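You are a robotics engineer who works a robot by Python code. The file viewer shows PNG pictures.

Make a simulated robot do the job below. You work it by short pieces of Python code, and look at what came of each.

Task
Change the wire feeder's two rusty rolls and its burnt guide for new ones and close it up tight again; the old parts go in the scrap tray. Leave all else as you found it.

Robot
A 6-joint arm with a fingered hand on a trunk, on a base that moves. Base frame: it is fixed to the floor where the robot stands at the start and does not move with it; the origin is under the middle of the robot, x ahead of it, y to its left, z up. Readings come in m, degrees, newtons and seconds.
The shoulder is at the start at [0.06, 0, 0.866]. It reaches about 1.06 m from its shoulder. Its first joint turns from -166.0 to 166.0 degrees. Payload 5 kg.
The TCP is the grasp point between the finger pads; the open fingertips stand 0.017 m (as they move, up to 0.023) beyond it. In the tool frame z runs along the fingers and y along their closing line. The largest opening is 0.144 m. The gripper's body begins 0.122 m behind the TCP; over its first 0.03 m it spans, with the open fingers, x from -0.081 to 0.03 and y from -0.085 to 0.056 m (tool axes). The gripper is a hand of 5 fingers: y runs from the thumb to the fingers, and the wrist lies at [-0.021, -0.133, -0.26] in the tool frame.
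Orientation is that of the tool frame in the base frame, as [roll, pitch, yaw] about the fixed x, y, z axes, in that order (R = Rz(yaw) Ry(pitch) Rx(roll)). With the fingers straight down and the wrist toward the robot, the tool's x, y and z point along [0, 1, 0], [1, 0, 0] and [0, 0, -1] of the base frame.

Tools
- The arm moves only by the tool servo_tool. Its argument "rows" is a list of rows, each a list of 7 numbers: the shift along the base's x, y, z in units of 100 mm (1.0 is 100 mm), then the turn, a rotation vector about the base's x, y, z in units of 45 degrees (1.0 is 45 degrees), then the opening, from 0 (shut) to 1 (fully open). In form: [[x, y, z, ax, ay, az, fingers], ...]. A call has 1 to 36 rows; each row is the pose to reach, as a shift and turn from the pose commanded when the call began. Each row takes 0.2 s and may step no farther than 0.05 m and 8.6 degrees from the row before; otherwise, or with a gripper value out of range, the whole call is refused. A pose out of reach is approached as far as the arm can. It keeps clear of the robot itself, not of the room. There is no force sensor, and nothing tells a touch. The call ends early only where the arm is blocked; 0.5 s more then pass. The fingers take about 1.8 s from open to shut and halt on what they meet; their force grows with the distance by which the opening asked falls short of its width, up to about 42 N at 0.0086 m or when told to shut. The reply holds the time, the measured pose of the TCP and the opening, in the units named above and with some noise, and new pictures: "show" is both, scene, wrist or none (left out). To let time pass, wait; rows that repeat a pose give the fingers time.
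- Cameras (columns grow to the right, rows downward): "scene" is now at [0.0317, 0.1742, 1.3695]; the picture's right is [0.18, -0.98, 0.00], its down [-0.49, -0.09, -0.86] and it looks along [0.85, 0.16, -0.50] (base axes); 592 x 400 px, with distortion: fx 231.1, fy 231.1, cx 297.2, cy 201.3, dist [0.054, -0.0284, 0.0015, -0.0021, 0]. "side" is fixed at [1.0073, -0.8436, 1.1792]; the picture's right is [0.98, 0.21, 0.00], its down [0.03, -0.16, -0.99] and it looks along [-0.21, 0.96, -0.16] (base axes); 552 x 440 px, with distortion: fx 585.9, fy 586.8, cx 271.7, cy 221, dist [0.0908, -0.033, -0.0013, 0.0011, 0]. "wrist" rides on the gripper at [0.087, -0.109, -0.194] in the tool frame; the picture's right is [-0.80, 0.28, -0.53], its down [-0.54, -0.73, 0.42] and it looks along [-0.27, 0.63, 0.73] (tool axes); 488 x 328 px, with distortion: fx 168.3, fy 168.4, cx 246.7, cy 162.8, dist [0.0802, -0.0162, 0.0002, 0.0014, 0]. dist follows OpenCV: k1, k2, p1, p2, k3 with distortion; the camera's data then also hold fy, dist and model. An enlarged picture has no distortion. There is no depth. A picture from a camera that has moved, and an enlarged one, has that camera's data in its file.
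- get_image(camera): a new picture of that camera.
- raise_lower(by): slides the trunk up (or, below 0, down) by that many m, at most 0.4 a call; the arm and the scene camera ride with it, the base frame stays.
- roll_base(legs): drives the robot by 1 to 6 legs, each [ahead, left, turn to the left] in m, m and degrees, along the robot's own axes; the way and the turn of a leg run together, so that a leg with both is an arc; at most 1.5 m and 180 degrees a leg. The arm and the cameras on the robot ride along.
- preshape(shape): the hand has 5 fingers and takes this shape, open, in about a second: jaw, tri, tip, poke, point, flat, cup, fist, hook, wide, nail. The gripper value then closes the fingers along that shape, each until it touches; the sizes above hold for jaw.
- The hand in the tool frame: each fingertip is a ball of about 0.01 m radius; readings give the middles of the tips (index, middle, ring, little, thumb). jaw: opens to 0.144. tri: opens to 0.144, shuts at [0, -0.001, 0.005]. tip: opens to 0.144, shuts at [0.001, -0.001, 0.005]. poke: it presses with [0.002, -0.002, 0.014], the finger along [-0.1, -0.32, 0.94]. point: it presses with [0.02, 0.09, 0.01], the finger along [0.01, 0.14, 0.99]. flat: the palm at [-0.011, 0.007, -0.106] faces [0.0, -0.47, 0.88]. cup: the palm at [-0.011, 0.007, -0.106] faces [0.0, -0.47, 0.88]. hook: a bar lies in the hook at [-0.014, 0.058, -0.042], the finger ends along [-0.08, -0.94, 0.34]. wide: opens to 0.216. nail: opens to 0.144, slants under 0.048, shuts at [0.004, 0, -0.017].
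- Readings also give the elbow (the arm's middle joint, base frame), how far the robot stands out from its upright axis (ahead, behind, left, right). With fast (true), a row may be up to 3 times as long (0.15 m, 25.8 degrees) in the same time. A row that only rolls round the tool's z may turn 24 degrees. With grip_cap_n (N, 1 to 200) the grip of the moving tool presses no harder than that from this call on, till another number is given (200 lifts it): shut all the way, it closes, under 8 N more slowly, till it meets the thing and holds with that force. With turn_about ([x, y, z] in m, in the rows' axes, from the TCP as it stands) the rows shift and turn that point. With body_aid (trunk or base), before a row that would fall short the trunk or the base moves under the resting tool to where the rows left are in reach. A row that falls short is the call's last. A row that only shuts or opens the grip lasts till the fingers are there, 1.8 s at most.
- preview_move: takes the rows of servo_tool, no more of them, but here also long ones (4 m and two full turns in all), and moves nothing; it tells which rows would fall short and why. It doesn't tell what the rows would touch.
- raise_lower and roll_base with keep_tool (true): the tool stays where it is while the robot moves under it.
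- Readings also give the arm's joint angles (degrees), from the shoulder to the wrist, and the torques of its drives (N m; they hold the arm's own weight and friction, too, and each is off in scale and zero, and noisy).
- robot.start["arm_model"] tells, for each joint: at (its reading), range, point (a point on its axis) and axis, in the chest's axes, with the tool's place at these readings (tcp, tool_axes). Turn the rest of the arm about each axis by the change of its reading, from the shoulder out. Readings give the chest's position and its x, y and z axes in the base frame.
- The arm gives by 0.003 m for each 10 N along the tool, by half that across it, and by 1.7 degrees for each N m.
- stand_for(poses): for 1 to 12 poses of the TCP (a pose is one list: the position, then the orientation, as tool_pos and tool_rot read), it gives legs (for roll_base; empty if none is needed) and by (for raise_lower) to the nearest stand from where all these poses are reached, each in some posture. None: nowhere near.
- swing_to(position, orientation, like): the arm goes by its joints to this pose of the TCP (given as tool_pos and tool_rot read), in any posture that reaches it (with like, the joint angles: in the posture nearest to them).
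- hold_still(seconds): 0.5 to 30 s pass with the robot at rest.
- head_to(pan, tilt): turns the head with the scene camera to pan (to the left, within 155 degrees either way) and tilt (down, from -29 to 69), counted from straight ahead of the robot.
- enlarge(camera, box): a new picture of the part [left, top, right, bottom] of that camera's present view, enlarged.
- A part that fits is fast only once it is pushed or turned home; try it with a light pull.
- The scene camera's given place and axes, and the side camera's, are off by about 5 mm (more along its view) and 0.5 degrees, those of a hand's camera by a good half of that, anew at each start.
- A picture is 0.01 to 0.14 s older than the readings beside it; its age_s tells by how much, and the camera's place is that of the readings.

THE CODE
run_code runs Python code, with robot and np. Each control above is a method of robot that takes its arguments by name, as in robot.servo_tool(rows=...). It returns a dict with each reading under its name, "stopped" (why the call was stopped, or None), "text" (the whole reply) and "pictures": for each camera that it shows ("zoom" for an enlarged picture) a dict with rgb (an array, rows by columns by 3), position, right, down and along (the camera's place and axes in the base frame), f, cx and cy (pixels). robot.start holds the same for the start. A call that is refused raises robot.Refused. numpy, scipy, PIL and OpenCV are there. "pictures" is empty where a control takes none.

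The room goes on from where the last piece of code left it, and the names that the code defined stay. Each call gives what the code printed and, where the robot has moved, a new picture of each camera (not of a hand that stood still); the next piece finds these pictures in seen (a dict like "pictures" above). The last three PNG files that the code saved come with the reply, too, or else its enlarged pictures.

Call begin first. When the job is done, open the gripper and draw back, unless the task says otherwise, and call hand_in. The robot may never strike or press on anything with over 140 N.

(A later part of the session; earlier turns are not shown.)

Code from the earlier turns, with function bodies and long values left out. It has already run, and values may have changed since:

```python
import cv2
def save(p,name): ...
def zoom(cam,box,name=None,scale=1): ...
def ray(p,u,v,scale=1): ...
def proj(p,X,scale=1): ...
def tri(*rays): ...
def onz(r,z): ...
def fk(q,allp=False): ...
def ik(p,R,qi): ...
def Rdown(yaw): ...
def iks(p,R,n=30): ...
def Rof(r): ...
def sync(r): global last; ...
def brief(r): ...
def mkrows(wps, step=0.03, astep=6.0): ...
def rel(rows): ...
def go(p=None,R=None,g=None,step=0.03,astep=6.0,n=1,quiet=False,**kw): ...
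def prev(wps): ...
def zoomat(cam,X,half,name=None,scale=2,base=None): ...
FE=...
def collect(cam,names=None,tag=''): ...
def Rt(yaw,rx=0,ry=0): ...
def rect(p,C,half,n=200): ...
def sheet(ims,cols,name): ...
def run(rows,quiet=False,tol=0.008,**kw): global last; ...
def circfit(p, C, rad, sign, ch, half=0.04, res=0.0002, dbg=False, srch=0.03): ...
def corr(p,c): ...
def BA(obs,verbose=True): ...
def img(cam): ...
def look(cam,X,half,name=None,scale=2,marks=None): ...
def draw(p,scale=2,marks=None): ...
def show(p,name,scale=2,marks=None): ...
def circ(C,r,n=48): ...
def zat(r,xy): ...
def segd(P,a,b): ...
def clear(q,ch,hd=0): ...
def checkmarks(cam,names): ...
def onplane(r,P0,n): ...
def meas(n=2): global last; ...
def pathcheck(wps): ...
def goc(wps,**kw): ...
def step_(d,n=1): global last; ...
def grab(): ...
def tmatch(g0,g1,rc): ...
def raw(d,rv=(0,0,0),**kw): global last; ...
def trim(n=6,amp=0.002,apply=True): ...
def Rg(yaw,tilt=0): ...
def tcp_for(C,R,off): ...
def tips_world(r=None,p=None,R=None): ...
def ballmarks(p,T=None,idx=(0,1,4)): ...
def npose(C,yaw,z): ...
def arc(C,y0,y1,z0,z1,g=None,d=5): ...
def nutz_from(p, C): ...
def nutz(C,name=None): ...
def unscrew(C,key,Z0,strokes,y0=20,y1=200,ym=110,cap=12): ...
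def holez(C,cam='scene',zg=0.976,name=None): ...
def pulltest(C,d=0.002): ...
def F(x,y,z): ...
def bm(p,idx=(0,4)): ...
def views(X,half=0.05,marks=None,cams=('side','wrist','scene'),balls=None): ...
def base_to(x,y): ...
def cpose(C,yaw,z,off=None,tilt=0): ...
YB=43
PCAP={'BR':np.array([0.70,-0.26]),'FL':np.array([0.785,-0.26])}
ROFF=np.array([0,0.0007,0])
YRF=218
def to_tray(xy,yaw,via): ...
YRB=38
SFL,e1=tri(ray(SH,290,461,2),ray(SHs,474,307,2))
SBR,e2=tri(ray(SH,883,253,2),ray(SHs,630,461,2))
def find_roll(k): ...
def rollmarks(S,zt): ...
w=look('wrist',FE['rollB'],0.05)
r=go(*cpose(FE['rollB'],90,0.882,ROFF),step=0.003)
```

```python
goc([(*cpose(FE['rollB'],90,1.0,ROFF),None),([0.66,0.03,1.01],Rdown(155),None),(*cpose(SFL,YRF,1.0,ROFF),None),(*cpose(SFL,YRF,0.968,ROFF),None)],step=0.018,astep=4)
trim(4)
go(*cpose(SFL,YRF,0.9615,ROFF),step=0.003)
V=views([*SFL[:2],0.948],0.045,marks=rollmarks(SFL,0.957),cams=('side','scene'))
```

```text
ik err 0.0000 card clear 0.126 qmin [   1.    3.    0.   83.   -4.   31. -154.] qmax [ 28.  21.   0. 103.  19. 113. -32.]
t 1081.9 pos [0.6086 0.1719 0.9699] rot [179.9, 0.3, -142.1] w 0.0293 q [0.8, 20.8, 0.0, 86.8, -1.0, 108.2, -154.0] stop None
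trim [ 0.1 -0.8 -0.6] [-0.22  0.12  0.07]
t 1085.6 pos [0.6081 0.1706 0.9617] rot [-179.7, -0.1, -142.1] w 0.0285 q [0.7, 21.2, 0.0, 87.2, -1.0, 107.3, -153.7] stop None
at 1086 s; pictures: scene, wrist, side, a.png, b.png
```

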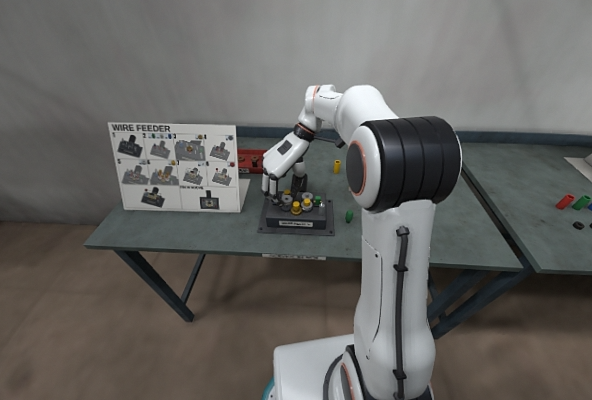

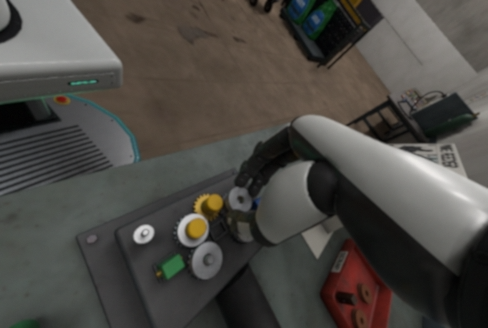

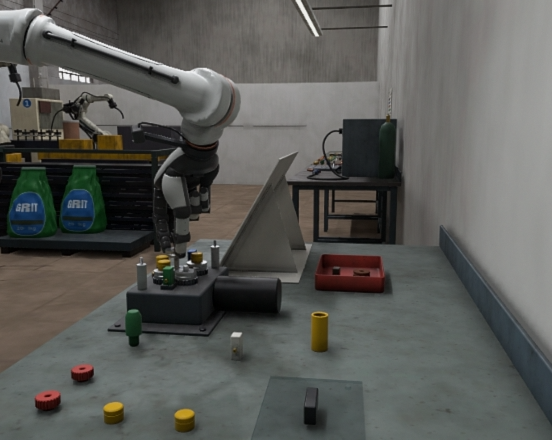

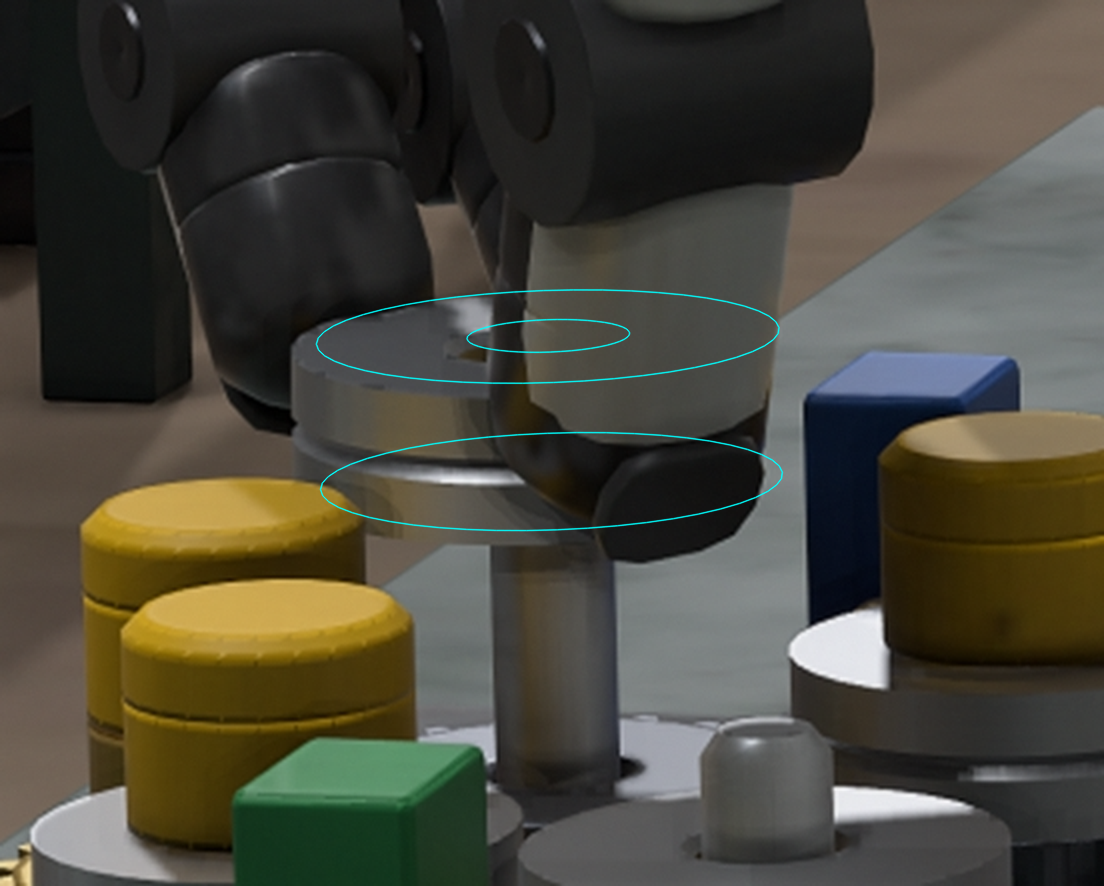

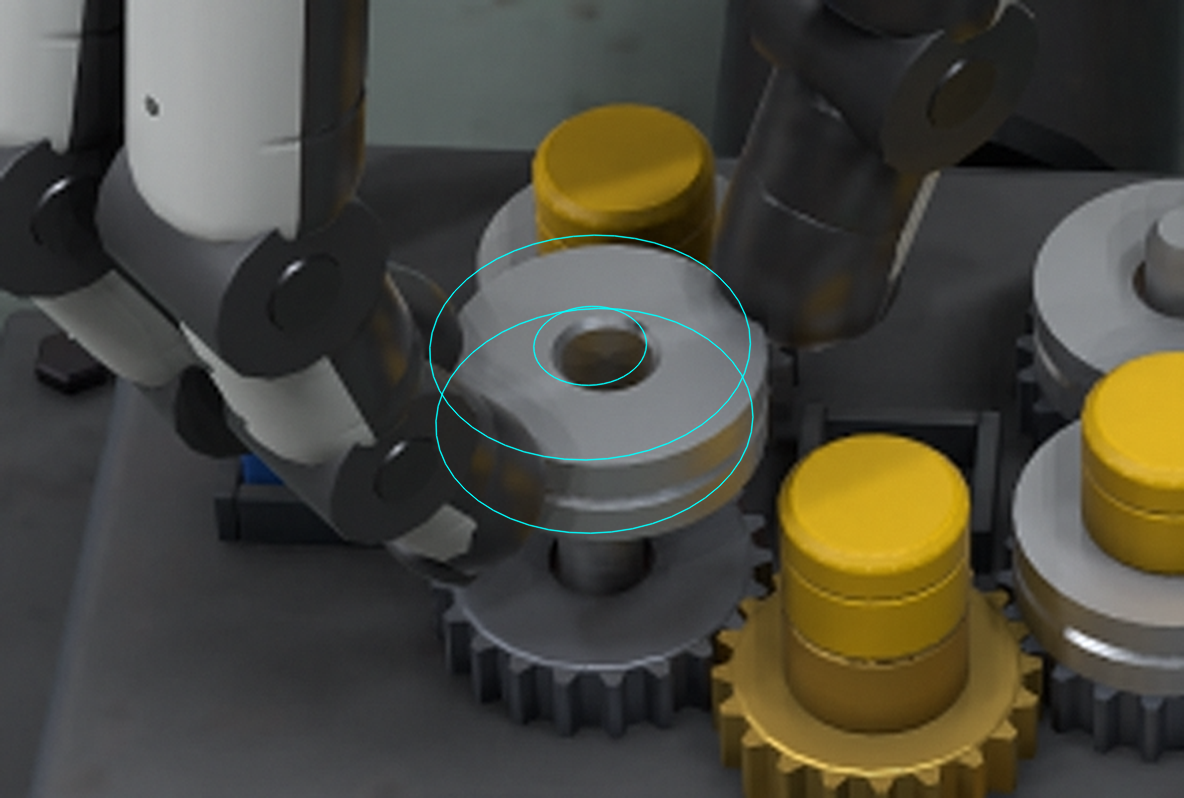

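```python
raw([0.0015,0.0021,0.0005])
V=views([*SFL[:2],0.948],0.045,marks=rollmarks(SFL,0.957),cams=('side','scene'))
```

```text
at 1086 s; pictures: scene, wrist, side, a.png, b.png
```

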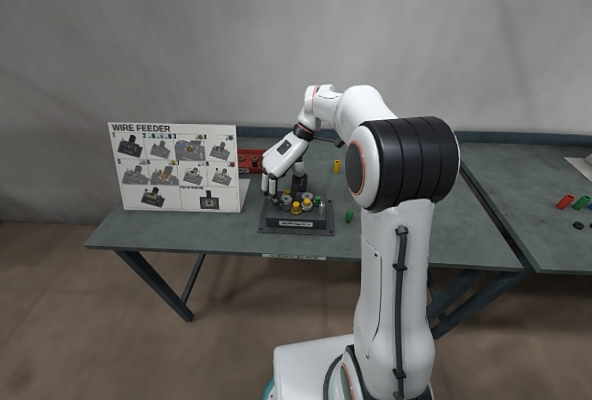

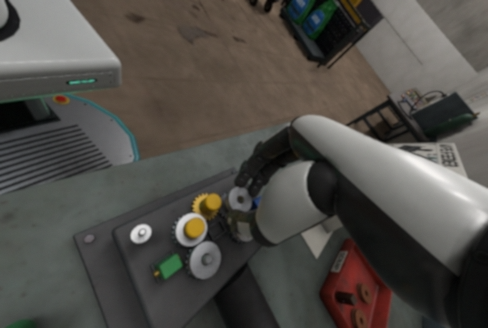

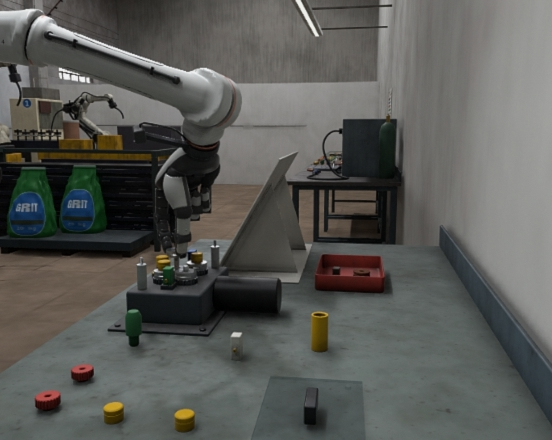

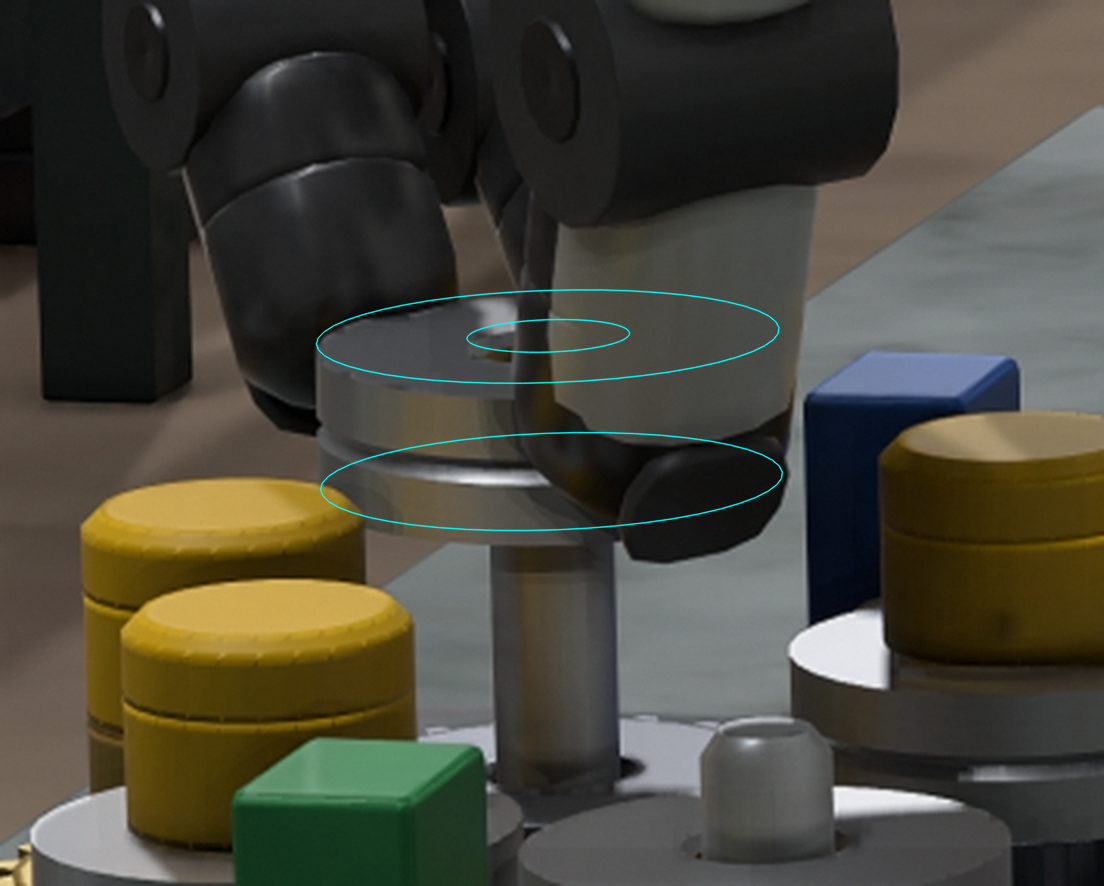

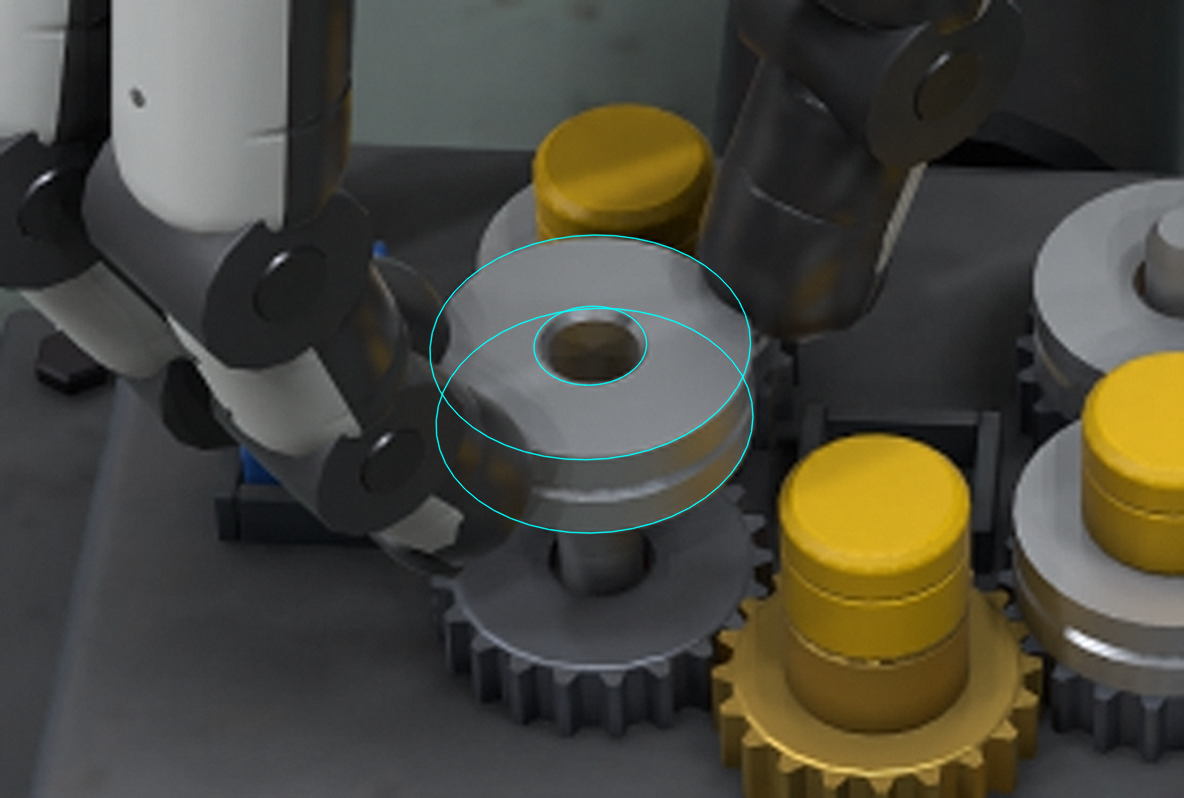

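```python
r=go(*cpose(SFL,YRF,0.952,ROFF),step=0.001); print(r['joint torques'])
assert abs(r['tool_pos'][2]-0.952)<0.0025
r=go(*cpose(SFL,YRF,0.9375,ROFF),step=0.0012); print(r['joint torques'])
V=views([*SFL[:2],0.935],0.045,marks=rollmarks(SFL,0.933),cams=('side','scene'))
```

```text
t 1088.5 pos [0.6104 0.1732 0.9521] rot [-179.7, -0.1, -142.0] w 0.0297 q [0.5, 22.0, 0.0, 87.6, -0.3, 105.9, -153.5] stop None
[-0.04, -26.55, 0.29, -14.85, 1.85, 1.75, 0.13]
t 1091.4 pos [0.6103 0.1708 0.9381] rot [-179.7, -0.1, -142.1] w 0.0297 q [0.6, 22.4, 0.0, 88.8, 0.8, 103.9, -153.5] stop None
[-0.17, -26.11, -0.1, -13.93, 1.58, 1.82, 0.23]
at 1091 s; pictures: scene, wrist, side, a.png, b.png
```

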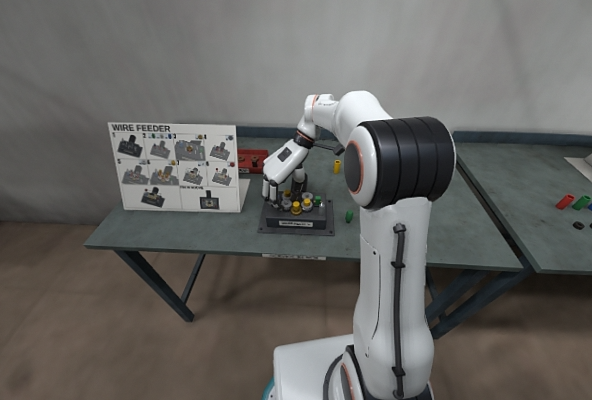

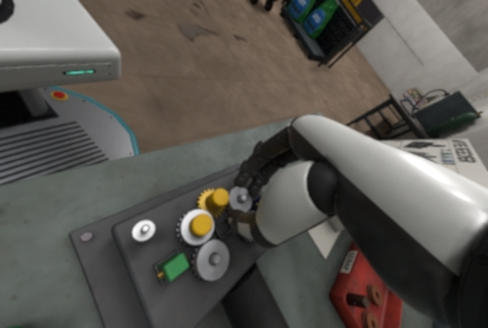

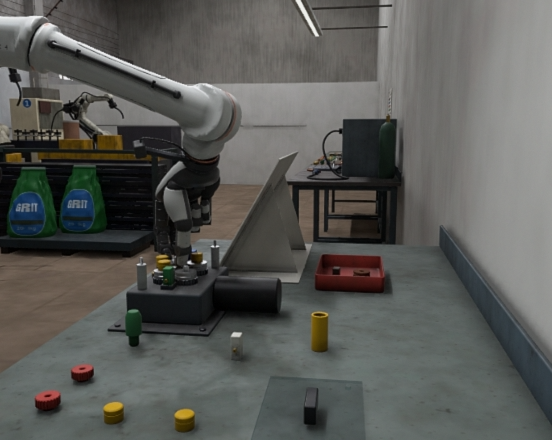

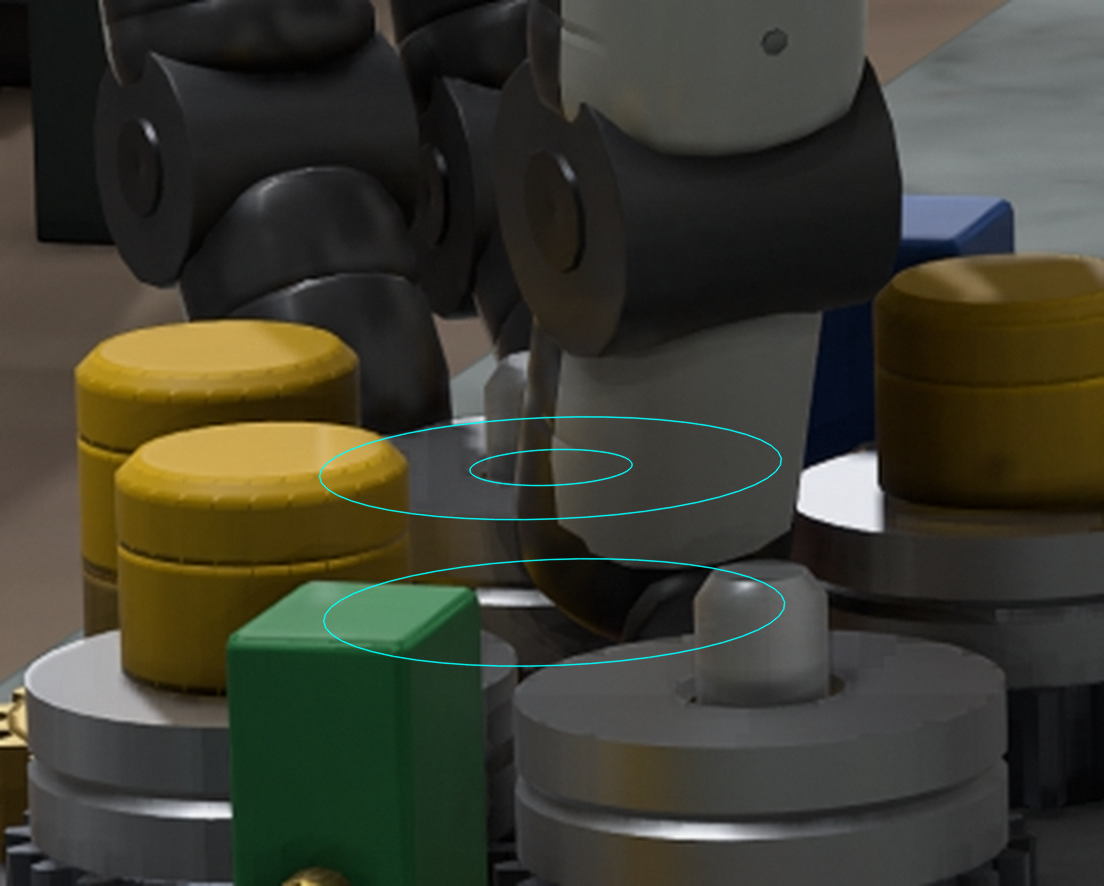

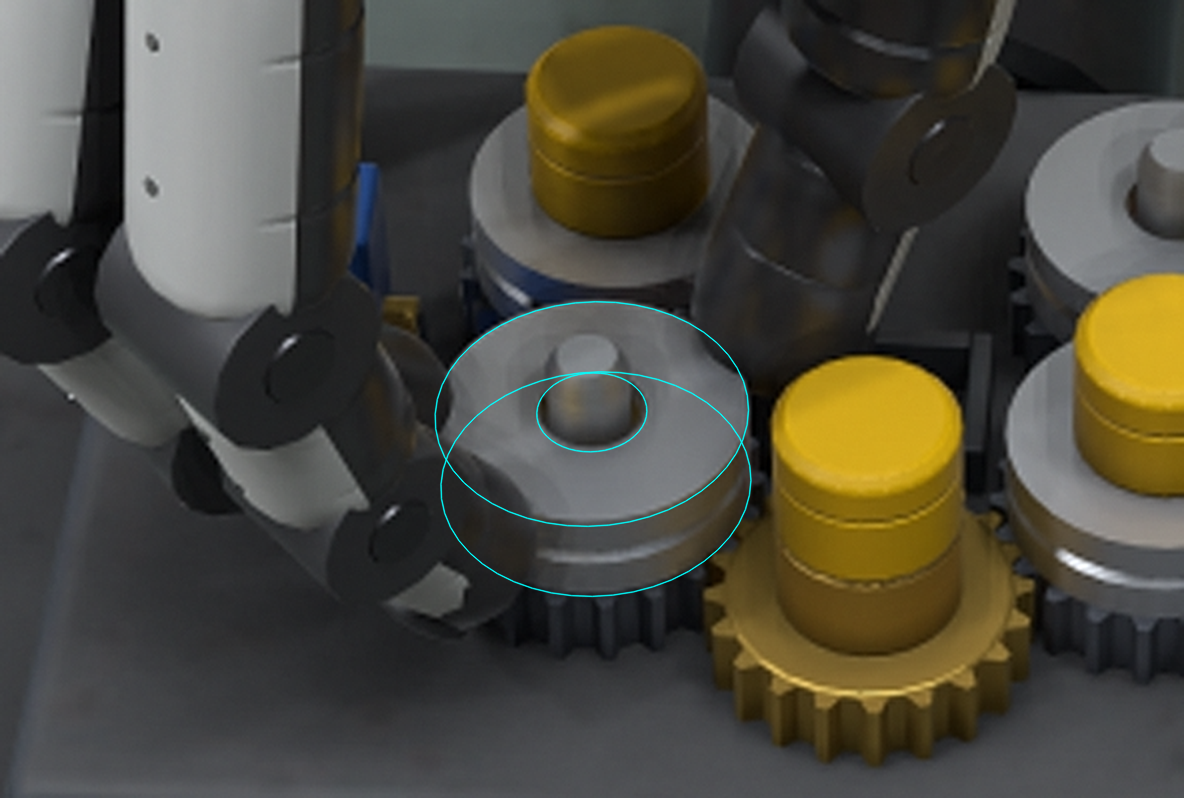

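```python
go(g=0.31,n=3); go(n=1)
go(*cpose(SFL,YRF,1.01,ROFF),step=0.008)
raw([-0.0015,-0.0021,0])
goc([([0.68,0.0,1.03],Rdown(150),0.22),([0.75,-0.05,1.03],Rdown(100),None)])
look('side',F(0,0,0.935),0.06,'c.png',marks=[circ([*SFL[:2],0.933],0.0185),circ([*SBR[:2],0.933],0.0185)])
def capmarks(C,zb): return [circ([*C[:2],zb],0.0107),circ([*C[:2],zb+0.017],0.0087)]
ims=[]
for k in ('BR','FL'):
    C=np.array([*PCAP[k],0.8675]); rs=[]
    for cam in ('scene','side'):
        p=look(cam,C,0.04); Xc,rad,sc_,im,c=circfit(p,C,0.0087,-1,[.3,.3,.4],srch=0.006,half=0.02); rs.append((p['position'],(Xc-p['position'])/np.linalg.norm(Xc-p['position']))); print(k,cam,Xc,rad,sc_); ims.append(cv2.resize(im,(400,400)))
    print(tri(*rs))
sheet(ims,2,'a.png')
```

```text
t 1093.1 pos [0.6104 0.1705 0.938 ] rot [-179.7, -0.1, -142.0] w 0.0451 q [0.6, 22.5, 0.0, 88.8, 0.7, 103.9, -153.5] stop None
t 1093.5 pos [0.6104 0.1705 0.9381] rot [-179.7, -0.1, -142.1] w 0.0451 q [0.6, 22.5, 0.0, 88.8, 0.7, 103.9, -153.5] stop None
t 1096.1 pos [0.6099 0.1723 1.0102] rot [-179.7, -0.1, -142.1] w 0.0451 q [0.5, 20.1, 0.0, 81.8, -4.8, 115.0, -153.9] stop None
ik err 0.0000 card clear 0.147 qmin [   3.    2.    0.   84.   -2.   47. -150.] qmax [ 23.  18.   0. 102.  17. 112. -33.]
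t 1102.0 pos [ 0.7496 -0.0505  1.031 ] rot [-179.6, -0.4, 99.9] w 0.0335 q [19.3, 3.2, 0.0, 100.6, 0.6, 47.8, -33.4] stop None
BR scene [ 0.6978 -0.2574  0.8675] 0.00857204055584204 1.8133040468978705
BR side [ 0.6999 -0.2616  0.8675] 0.009284188174512823 2.557804340125773
(array([ 0.6987, -0.2584,  0.8661]), [0.0005, 0.0005])
FL scene [ 0.7827 -0.2589  0.8675] 0.009322743753011403 1.7564091596031894
FL side [ 0.7851 -0.2619  0.8675] 0.00924833135773273 3.05074202492463
(array([ 0.7842, -0.2596,  0.8662]), [0.0, 0.0])
at 1102 s; pictures: scene, wrist, side, c.png, a.png
```

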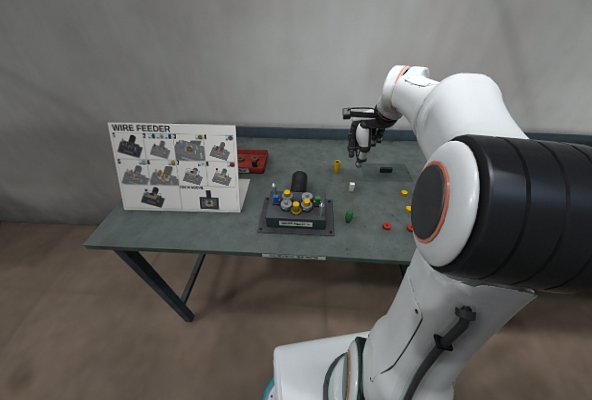

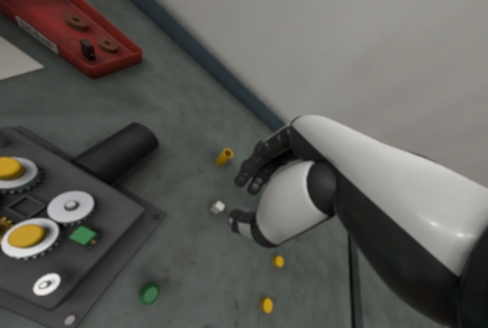

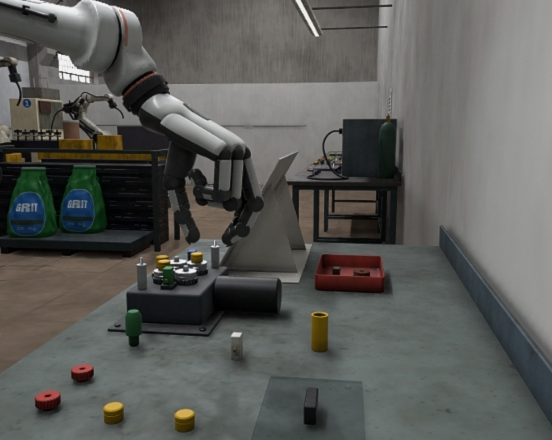

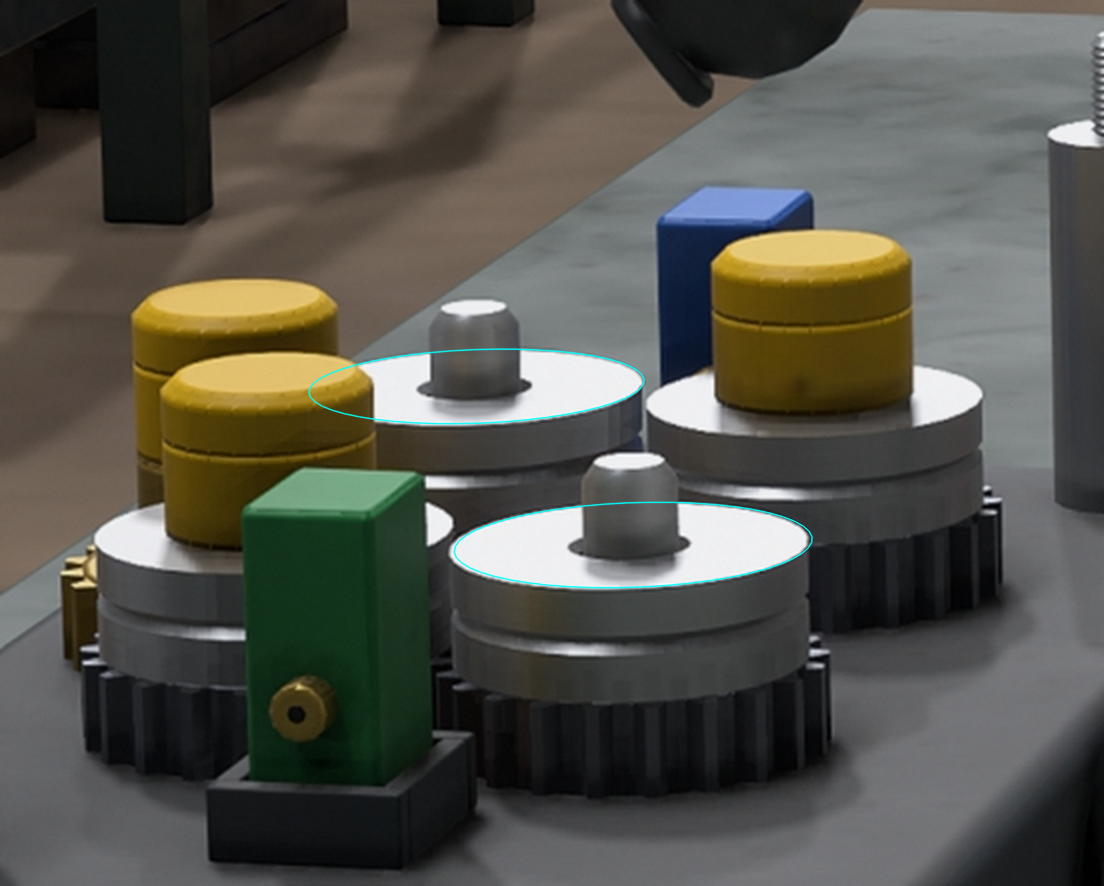

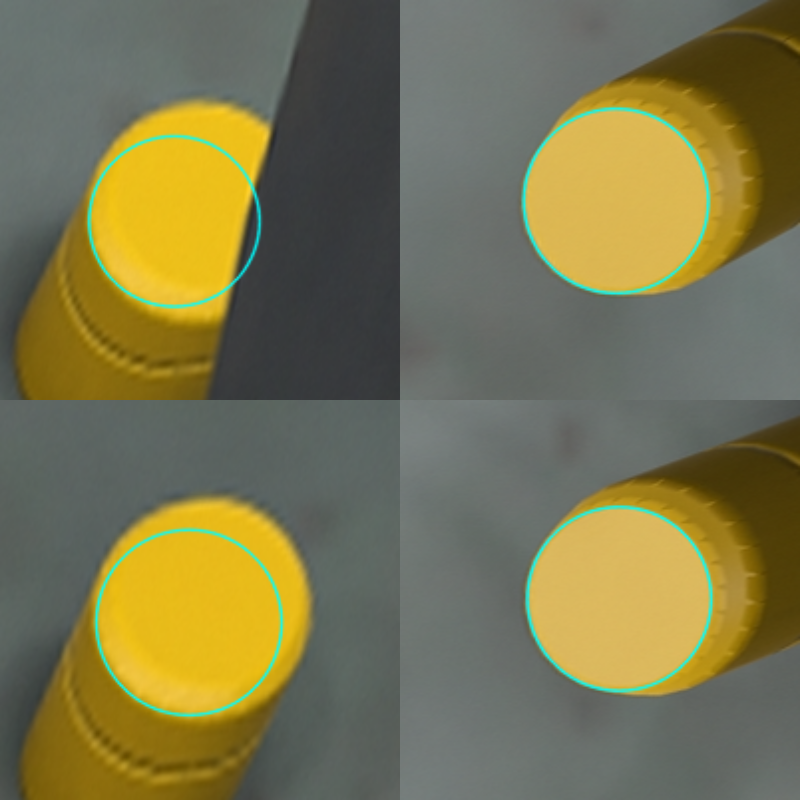

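```python
PCAP['BR']=np.array([0.6995,-0.2603]);PCAP['FL']=np.array([0.7848,-0.2605])
def pick_cap(k,yaw):
    C=PCAP[k]
    goc([(*cpose(C,yaw,0.98),0.22),(*cpose(C,yaw,0.895),None)]); trim()
    r=go(*cpose(C,yaw,0.8674),step=0.004); print(r['joint torques'])
    look('wrist',[*C,0.865],0.05,'c.png')
    r=go(g=0.0,grip_cap_n=7); r=go(n=3); print(r['fingertips'])
    go(*cpose(C,yaw,0.885),step=0.004)
pick_cap('BR',70)
goc([(*cpose(PCAP['BR'],70,1.0),None),(*cpose(SBR,YB,1.0),None),(*cpose(SBR,YB,0.968),None)],step=0.02,astep=4)
trim(4)
go(*cpose(SBR,YB,0.962),step=0.003)
V=views([*SBR[:2],0.948],0.045,marks=capmarks(SBR,0.945),cams=('side','scene'))
```

```text
ik err 0.0000 card clear 0.359 qmin [ 21.  -0.   0. 103.  -6.  23. -31.] qmax [ 38.   6.   0. 117.  -0.  46. -12.]
t 1105.1 pos [ 0.697  -0.2613  0.8974] rot [-179.6, 0.3, 70.1] w 0.0334 q [38.0, 6.3, 0.0, 116.7, -1.5, 23.6, -12.7] stop None
trim [-0.7  0.2 -0.3] [ 0.07 -0.45 -0.1 ]
t 1110.7 pos [ 0.6971 -0.2603  0.8666] rot [180.0, 0.0, 70.0] w 0.0334 q [38.0, 8.4, 0.0, 118.8, 1.9, 18.3, -13.3] stop None
[-1.38, -21.9, -0.07, -15.84, -0.09, -1.92, 0.25]
t 1112.0 pos [ 0.6972 -0.2602  0.8668] rot [179.9, 0.0, 70.0] w 0.0167 q [38.0, 8.4, 0.0, 118.7, 1.9, 18.3, -13.2] stop None
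t 1113.1 pos [ 0.6973 -0.2602  0.8667] rot [179.9, 0.0, 70.0] w 0.0153 q [38.0, 8.4, 0.0, 118.8, 1.9, 18.3, -13.2] stop None
[[0.0124, 0.0162, 0.005], [-0.0118, 0.0156, 0.0054], [-0.0361, -0.0088, -0.0915], [-0.0521, -0.0082, -0.0985], [0.0005, -0.019, 0.0041]]
t 1114.4 pos [ 0.6965 -0.26    0.886 ] rot [179.9, 0.1, 70.0] w 0.0154 q [38.0, 6.6, 0.0, 118.0, 0.3, 21.1, -13.1] stop None
ik err 0.0000 card clear 0.134 qmin [-18.  -7.   0. 105. -63.  26. -15.] qmax [ 38.   5.   0. 116.  -2.  83.  74.]
t 1120.8 pos [0.6498 0.1063 0.9665] rot [179.8, -0.2, 43.1] w 0.0162 q [-18.0, 4.2, 0.0, 108.5, -62.6, 77.9, 74.9] stop None
trim [0.  0.3 1.3] [ 0.01  0.28 -0.1 ]
t 1124.4 pos [0.6505 0.1063 0.9645] rot [179.8, -0.2, 43.1] w 0.0148 q [-18.1, 4.5, 0.0, 108.7, -62.6, 77.5, 75.4] stop None
at 1124 s; pictures: scene, wrist, side, c.png, a.png, b.png
```

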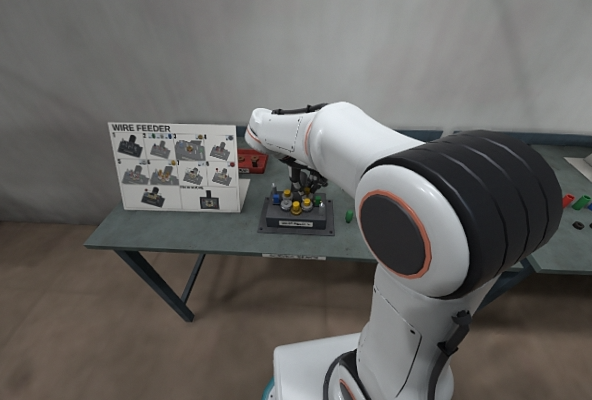

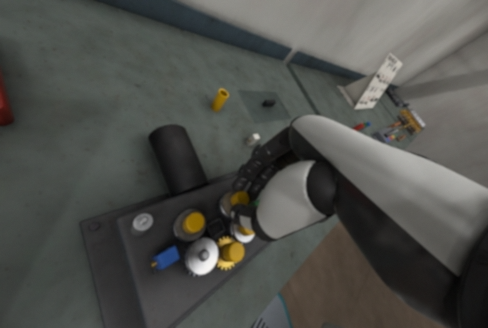

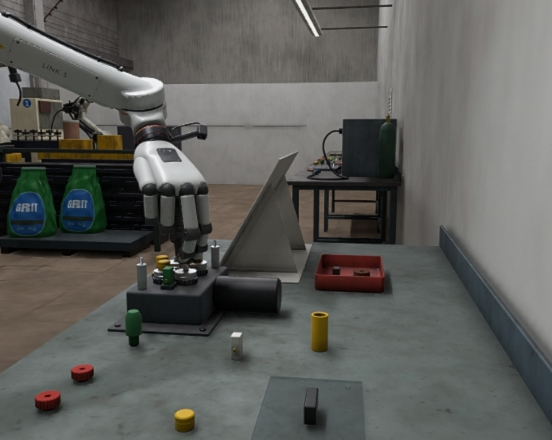

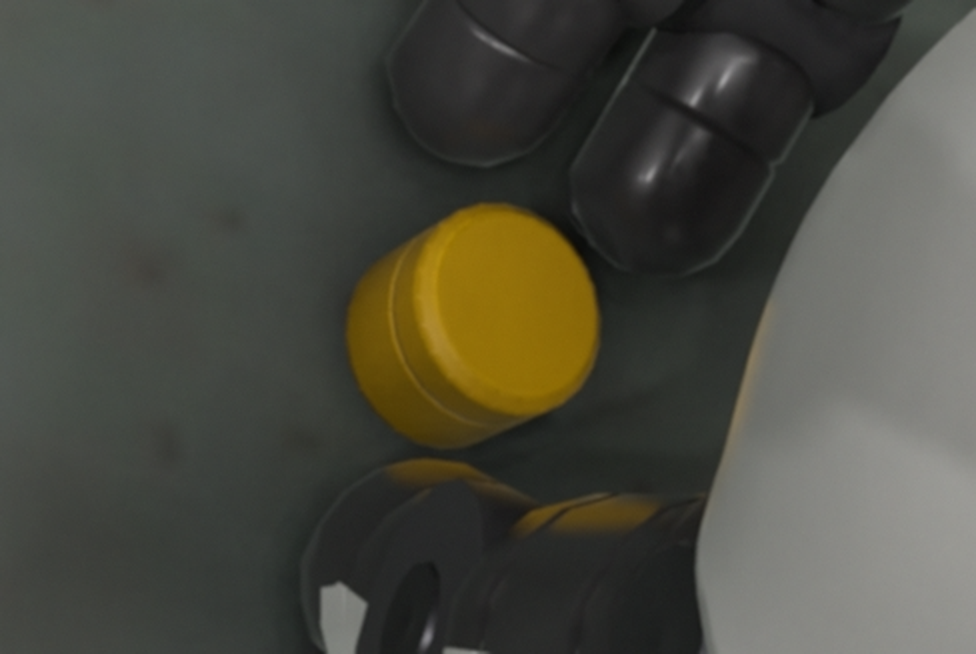

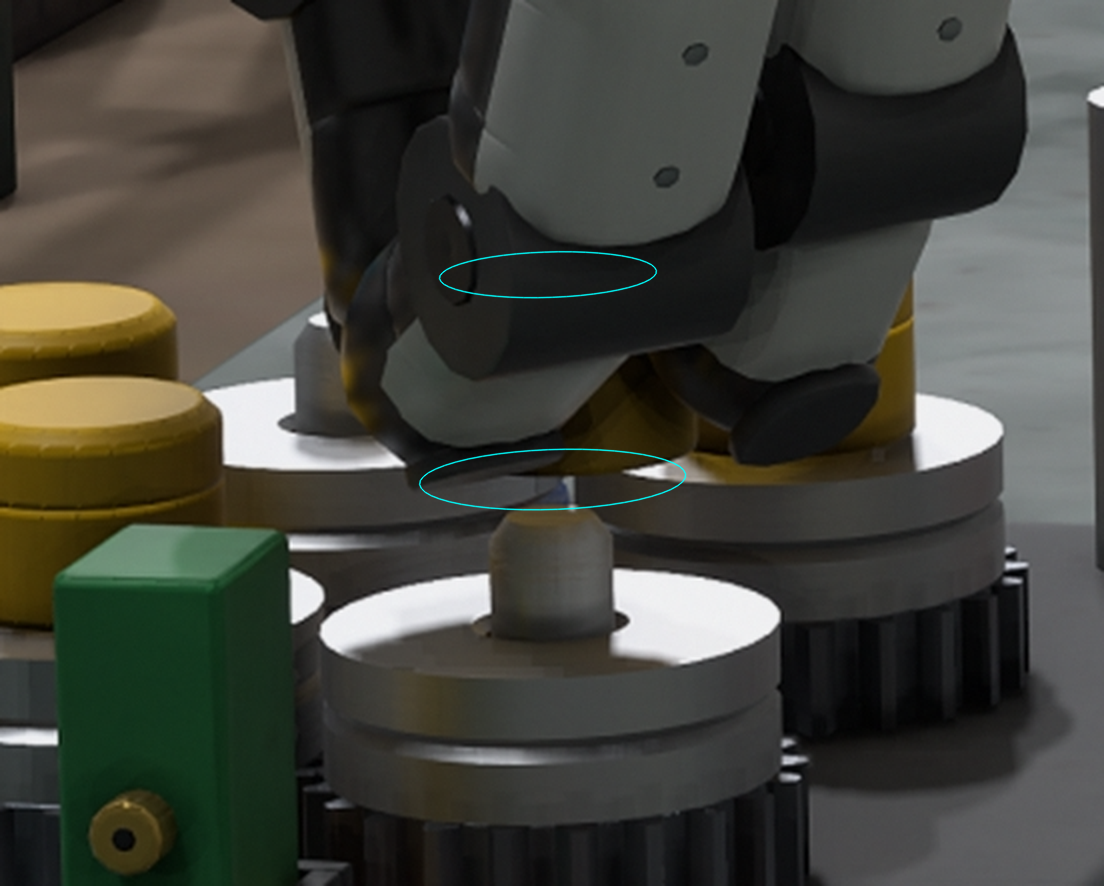

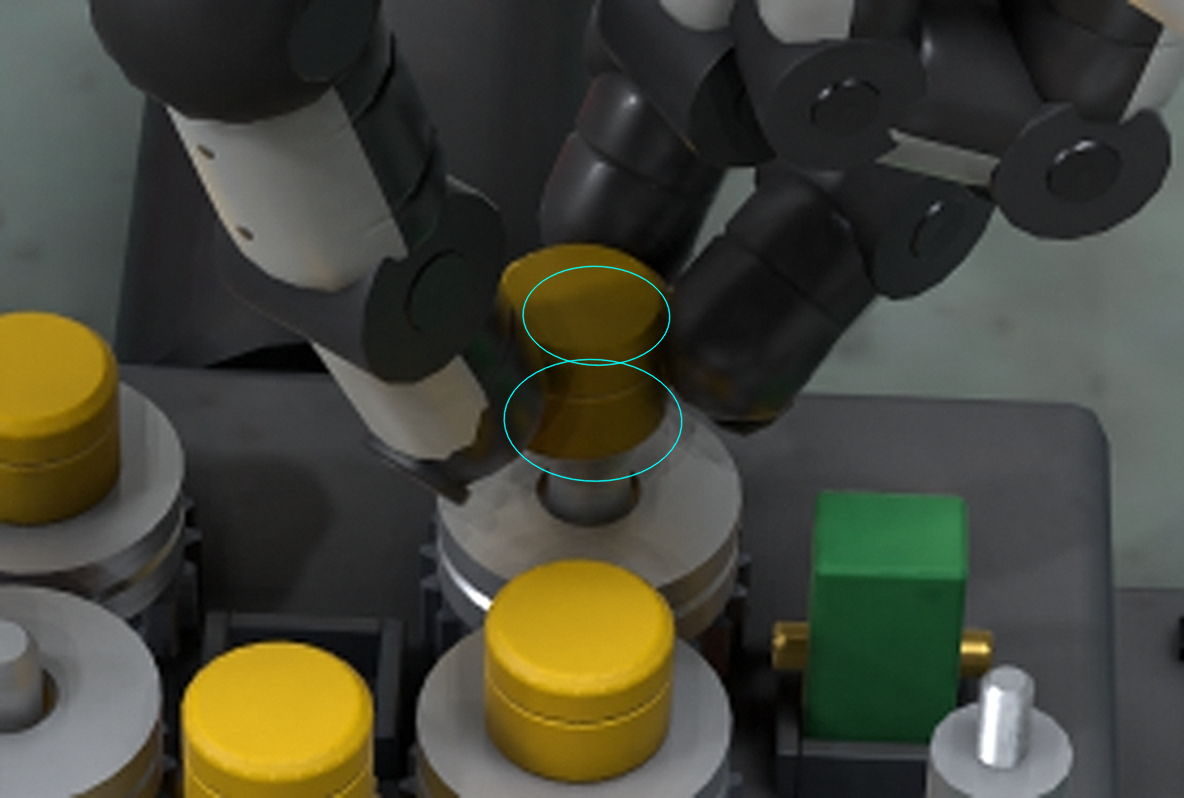

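```python
raw([-0.0005,-0.0016,-0.0027])
V=views([*SBR[:2],0.948],0.045,marks=capmarks(SBR,0.945),cams=('side','scene'))
```

```text
at 1125 s; pictures: scene, wrist, side, a.png, b.png
```

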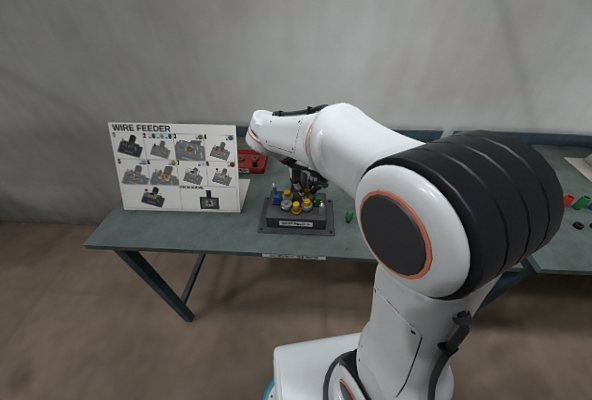

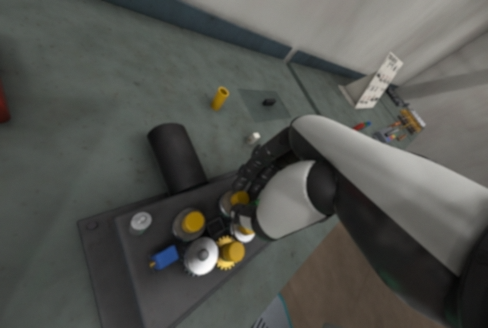

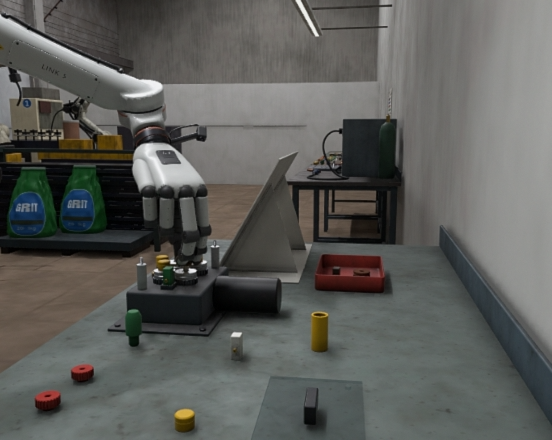

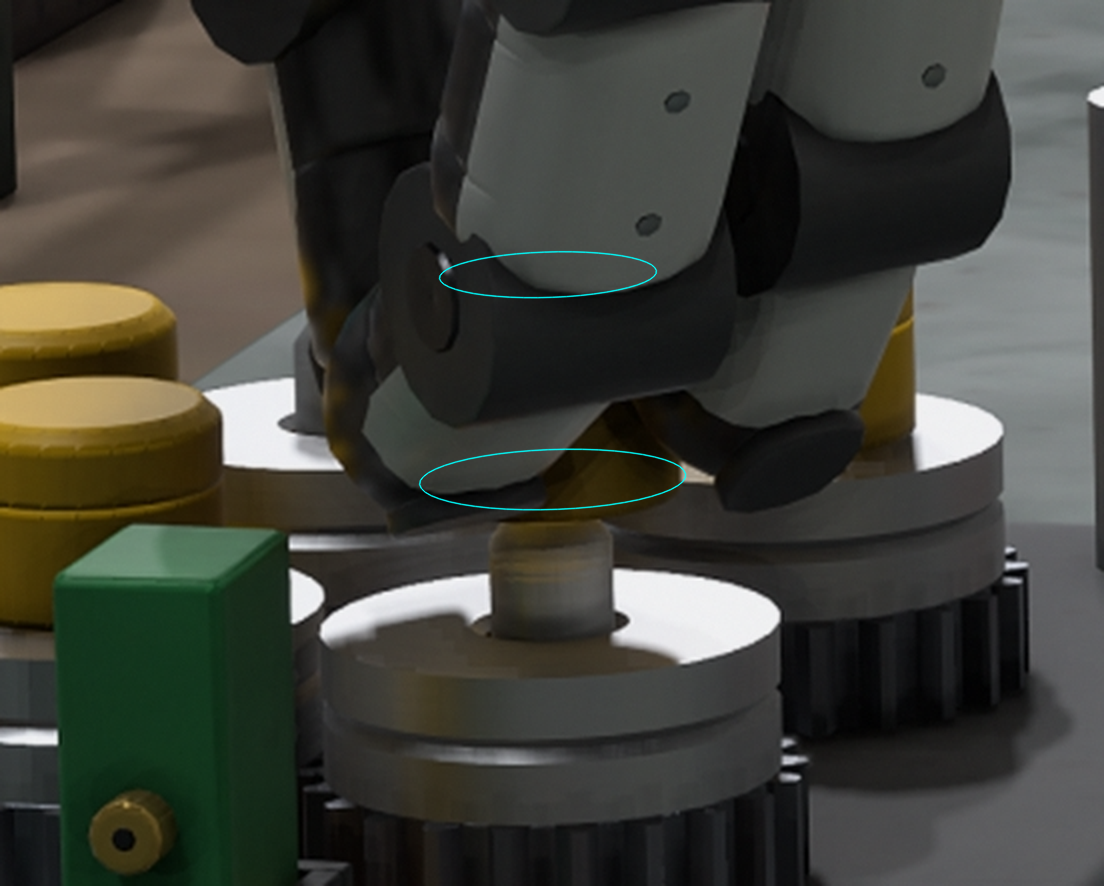

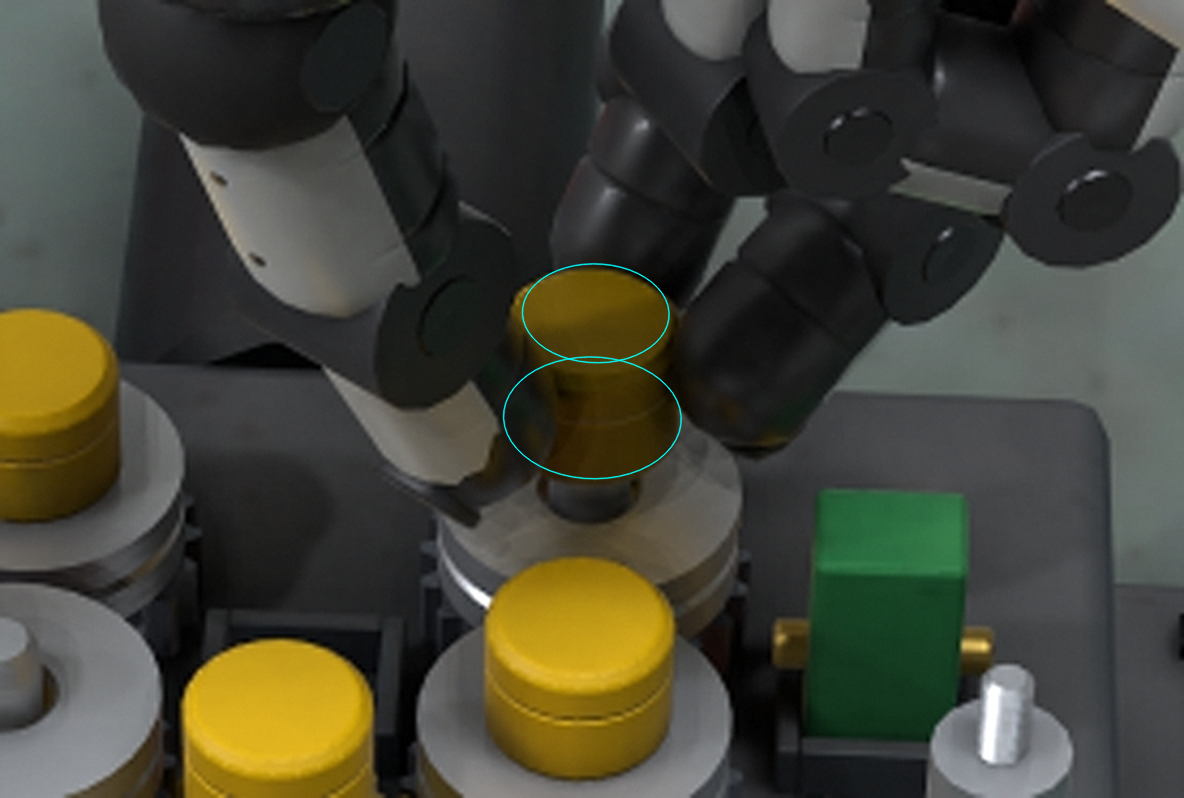

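```python
ims=[]
for z in (0.957,0.954,0.952,0.9505,0.949):
    r=go(*cpose(SBR,YB,z),step=0.001,quiet=True,grip_cap_n=7 if z>0.955 else 14); print(z,r['tool_pos'],r['joint torques'],r['grip_width'])
    ims.append(draw(look('side',[*SBR[:2],0.94],0.04),1,[circ([*SBR[:2],0.9332],0.0107)]))
sheet(ims,3,'a.png')
```

```text
0.957 [0.6485, 0.1056, 0.9562] [-0.77, -21.12, -0.23, -14.41, -2.34, -0.52, 0.3] 0.0148
0.954 [0.6485, 0.1061, 0.9518] [-1.56, -20.59, 0.69, -14.5, -2.23, -0.37, 0.23] 0.0136
0.952 [0.6496, 0.1062, 0.9502] [-0.61, -20.3, -0.21, -14.87, -2.25, -0.43, 0.2] 0.0129
0.9505 [0.6494, 0.106, 0.9501] [-0.76, -20.07, -0.2, -14.23, -2.32, -0.42, 0.23] 0.0129
0.949 [0.6492, 0.1058, 0.9497] [-0.64, -18.91, -0.11, -12.82, -1.99, -0.27, 0.22] 0.013
at 1129 s; pictures: scene, wrist, side, a.png
```

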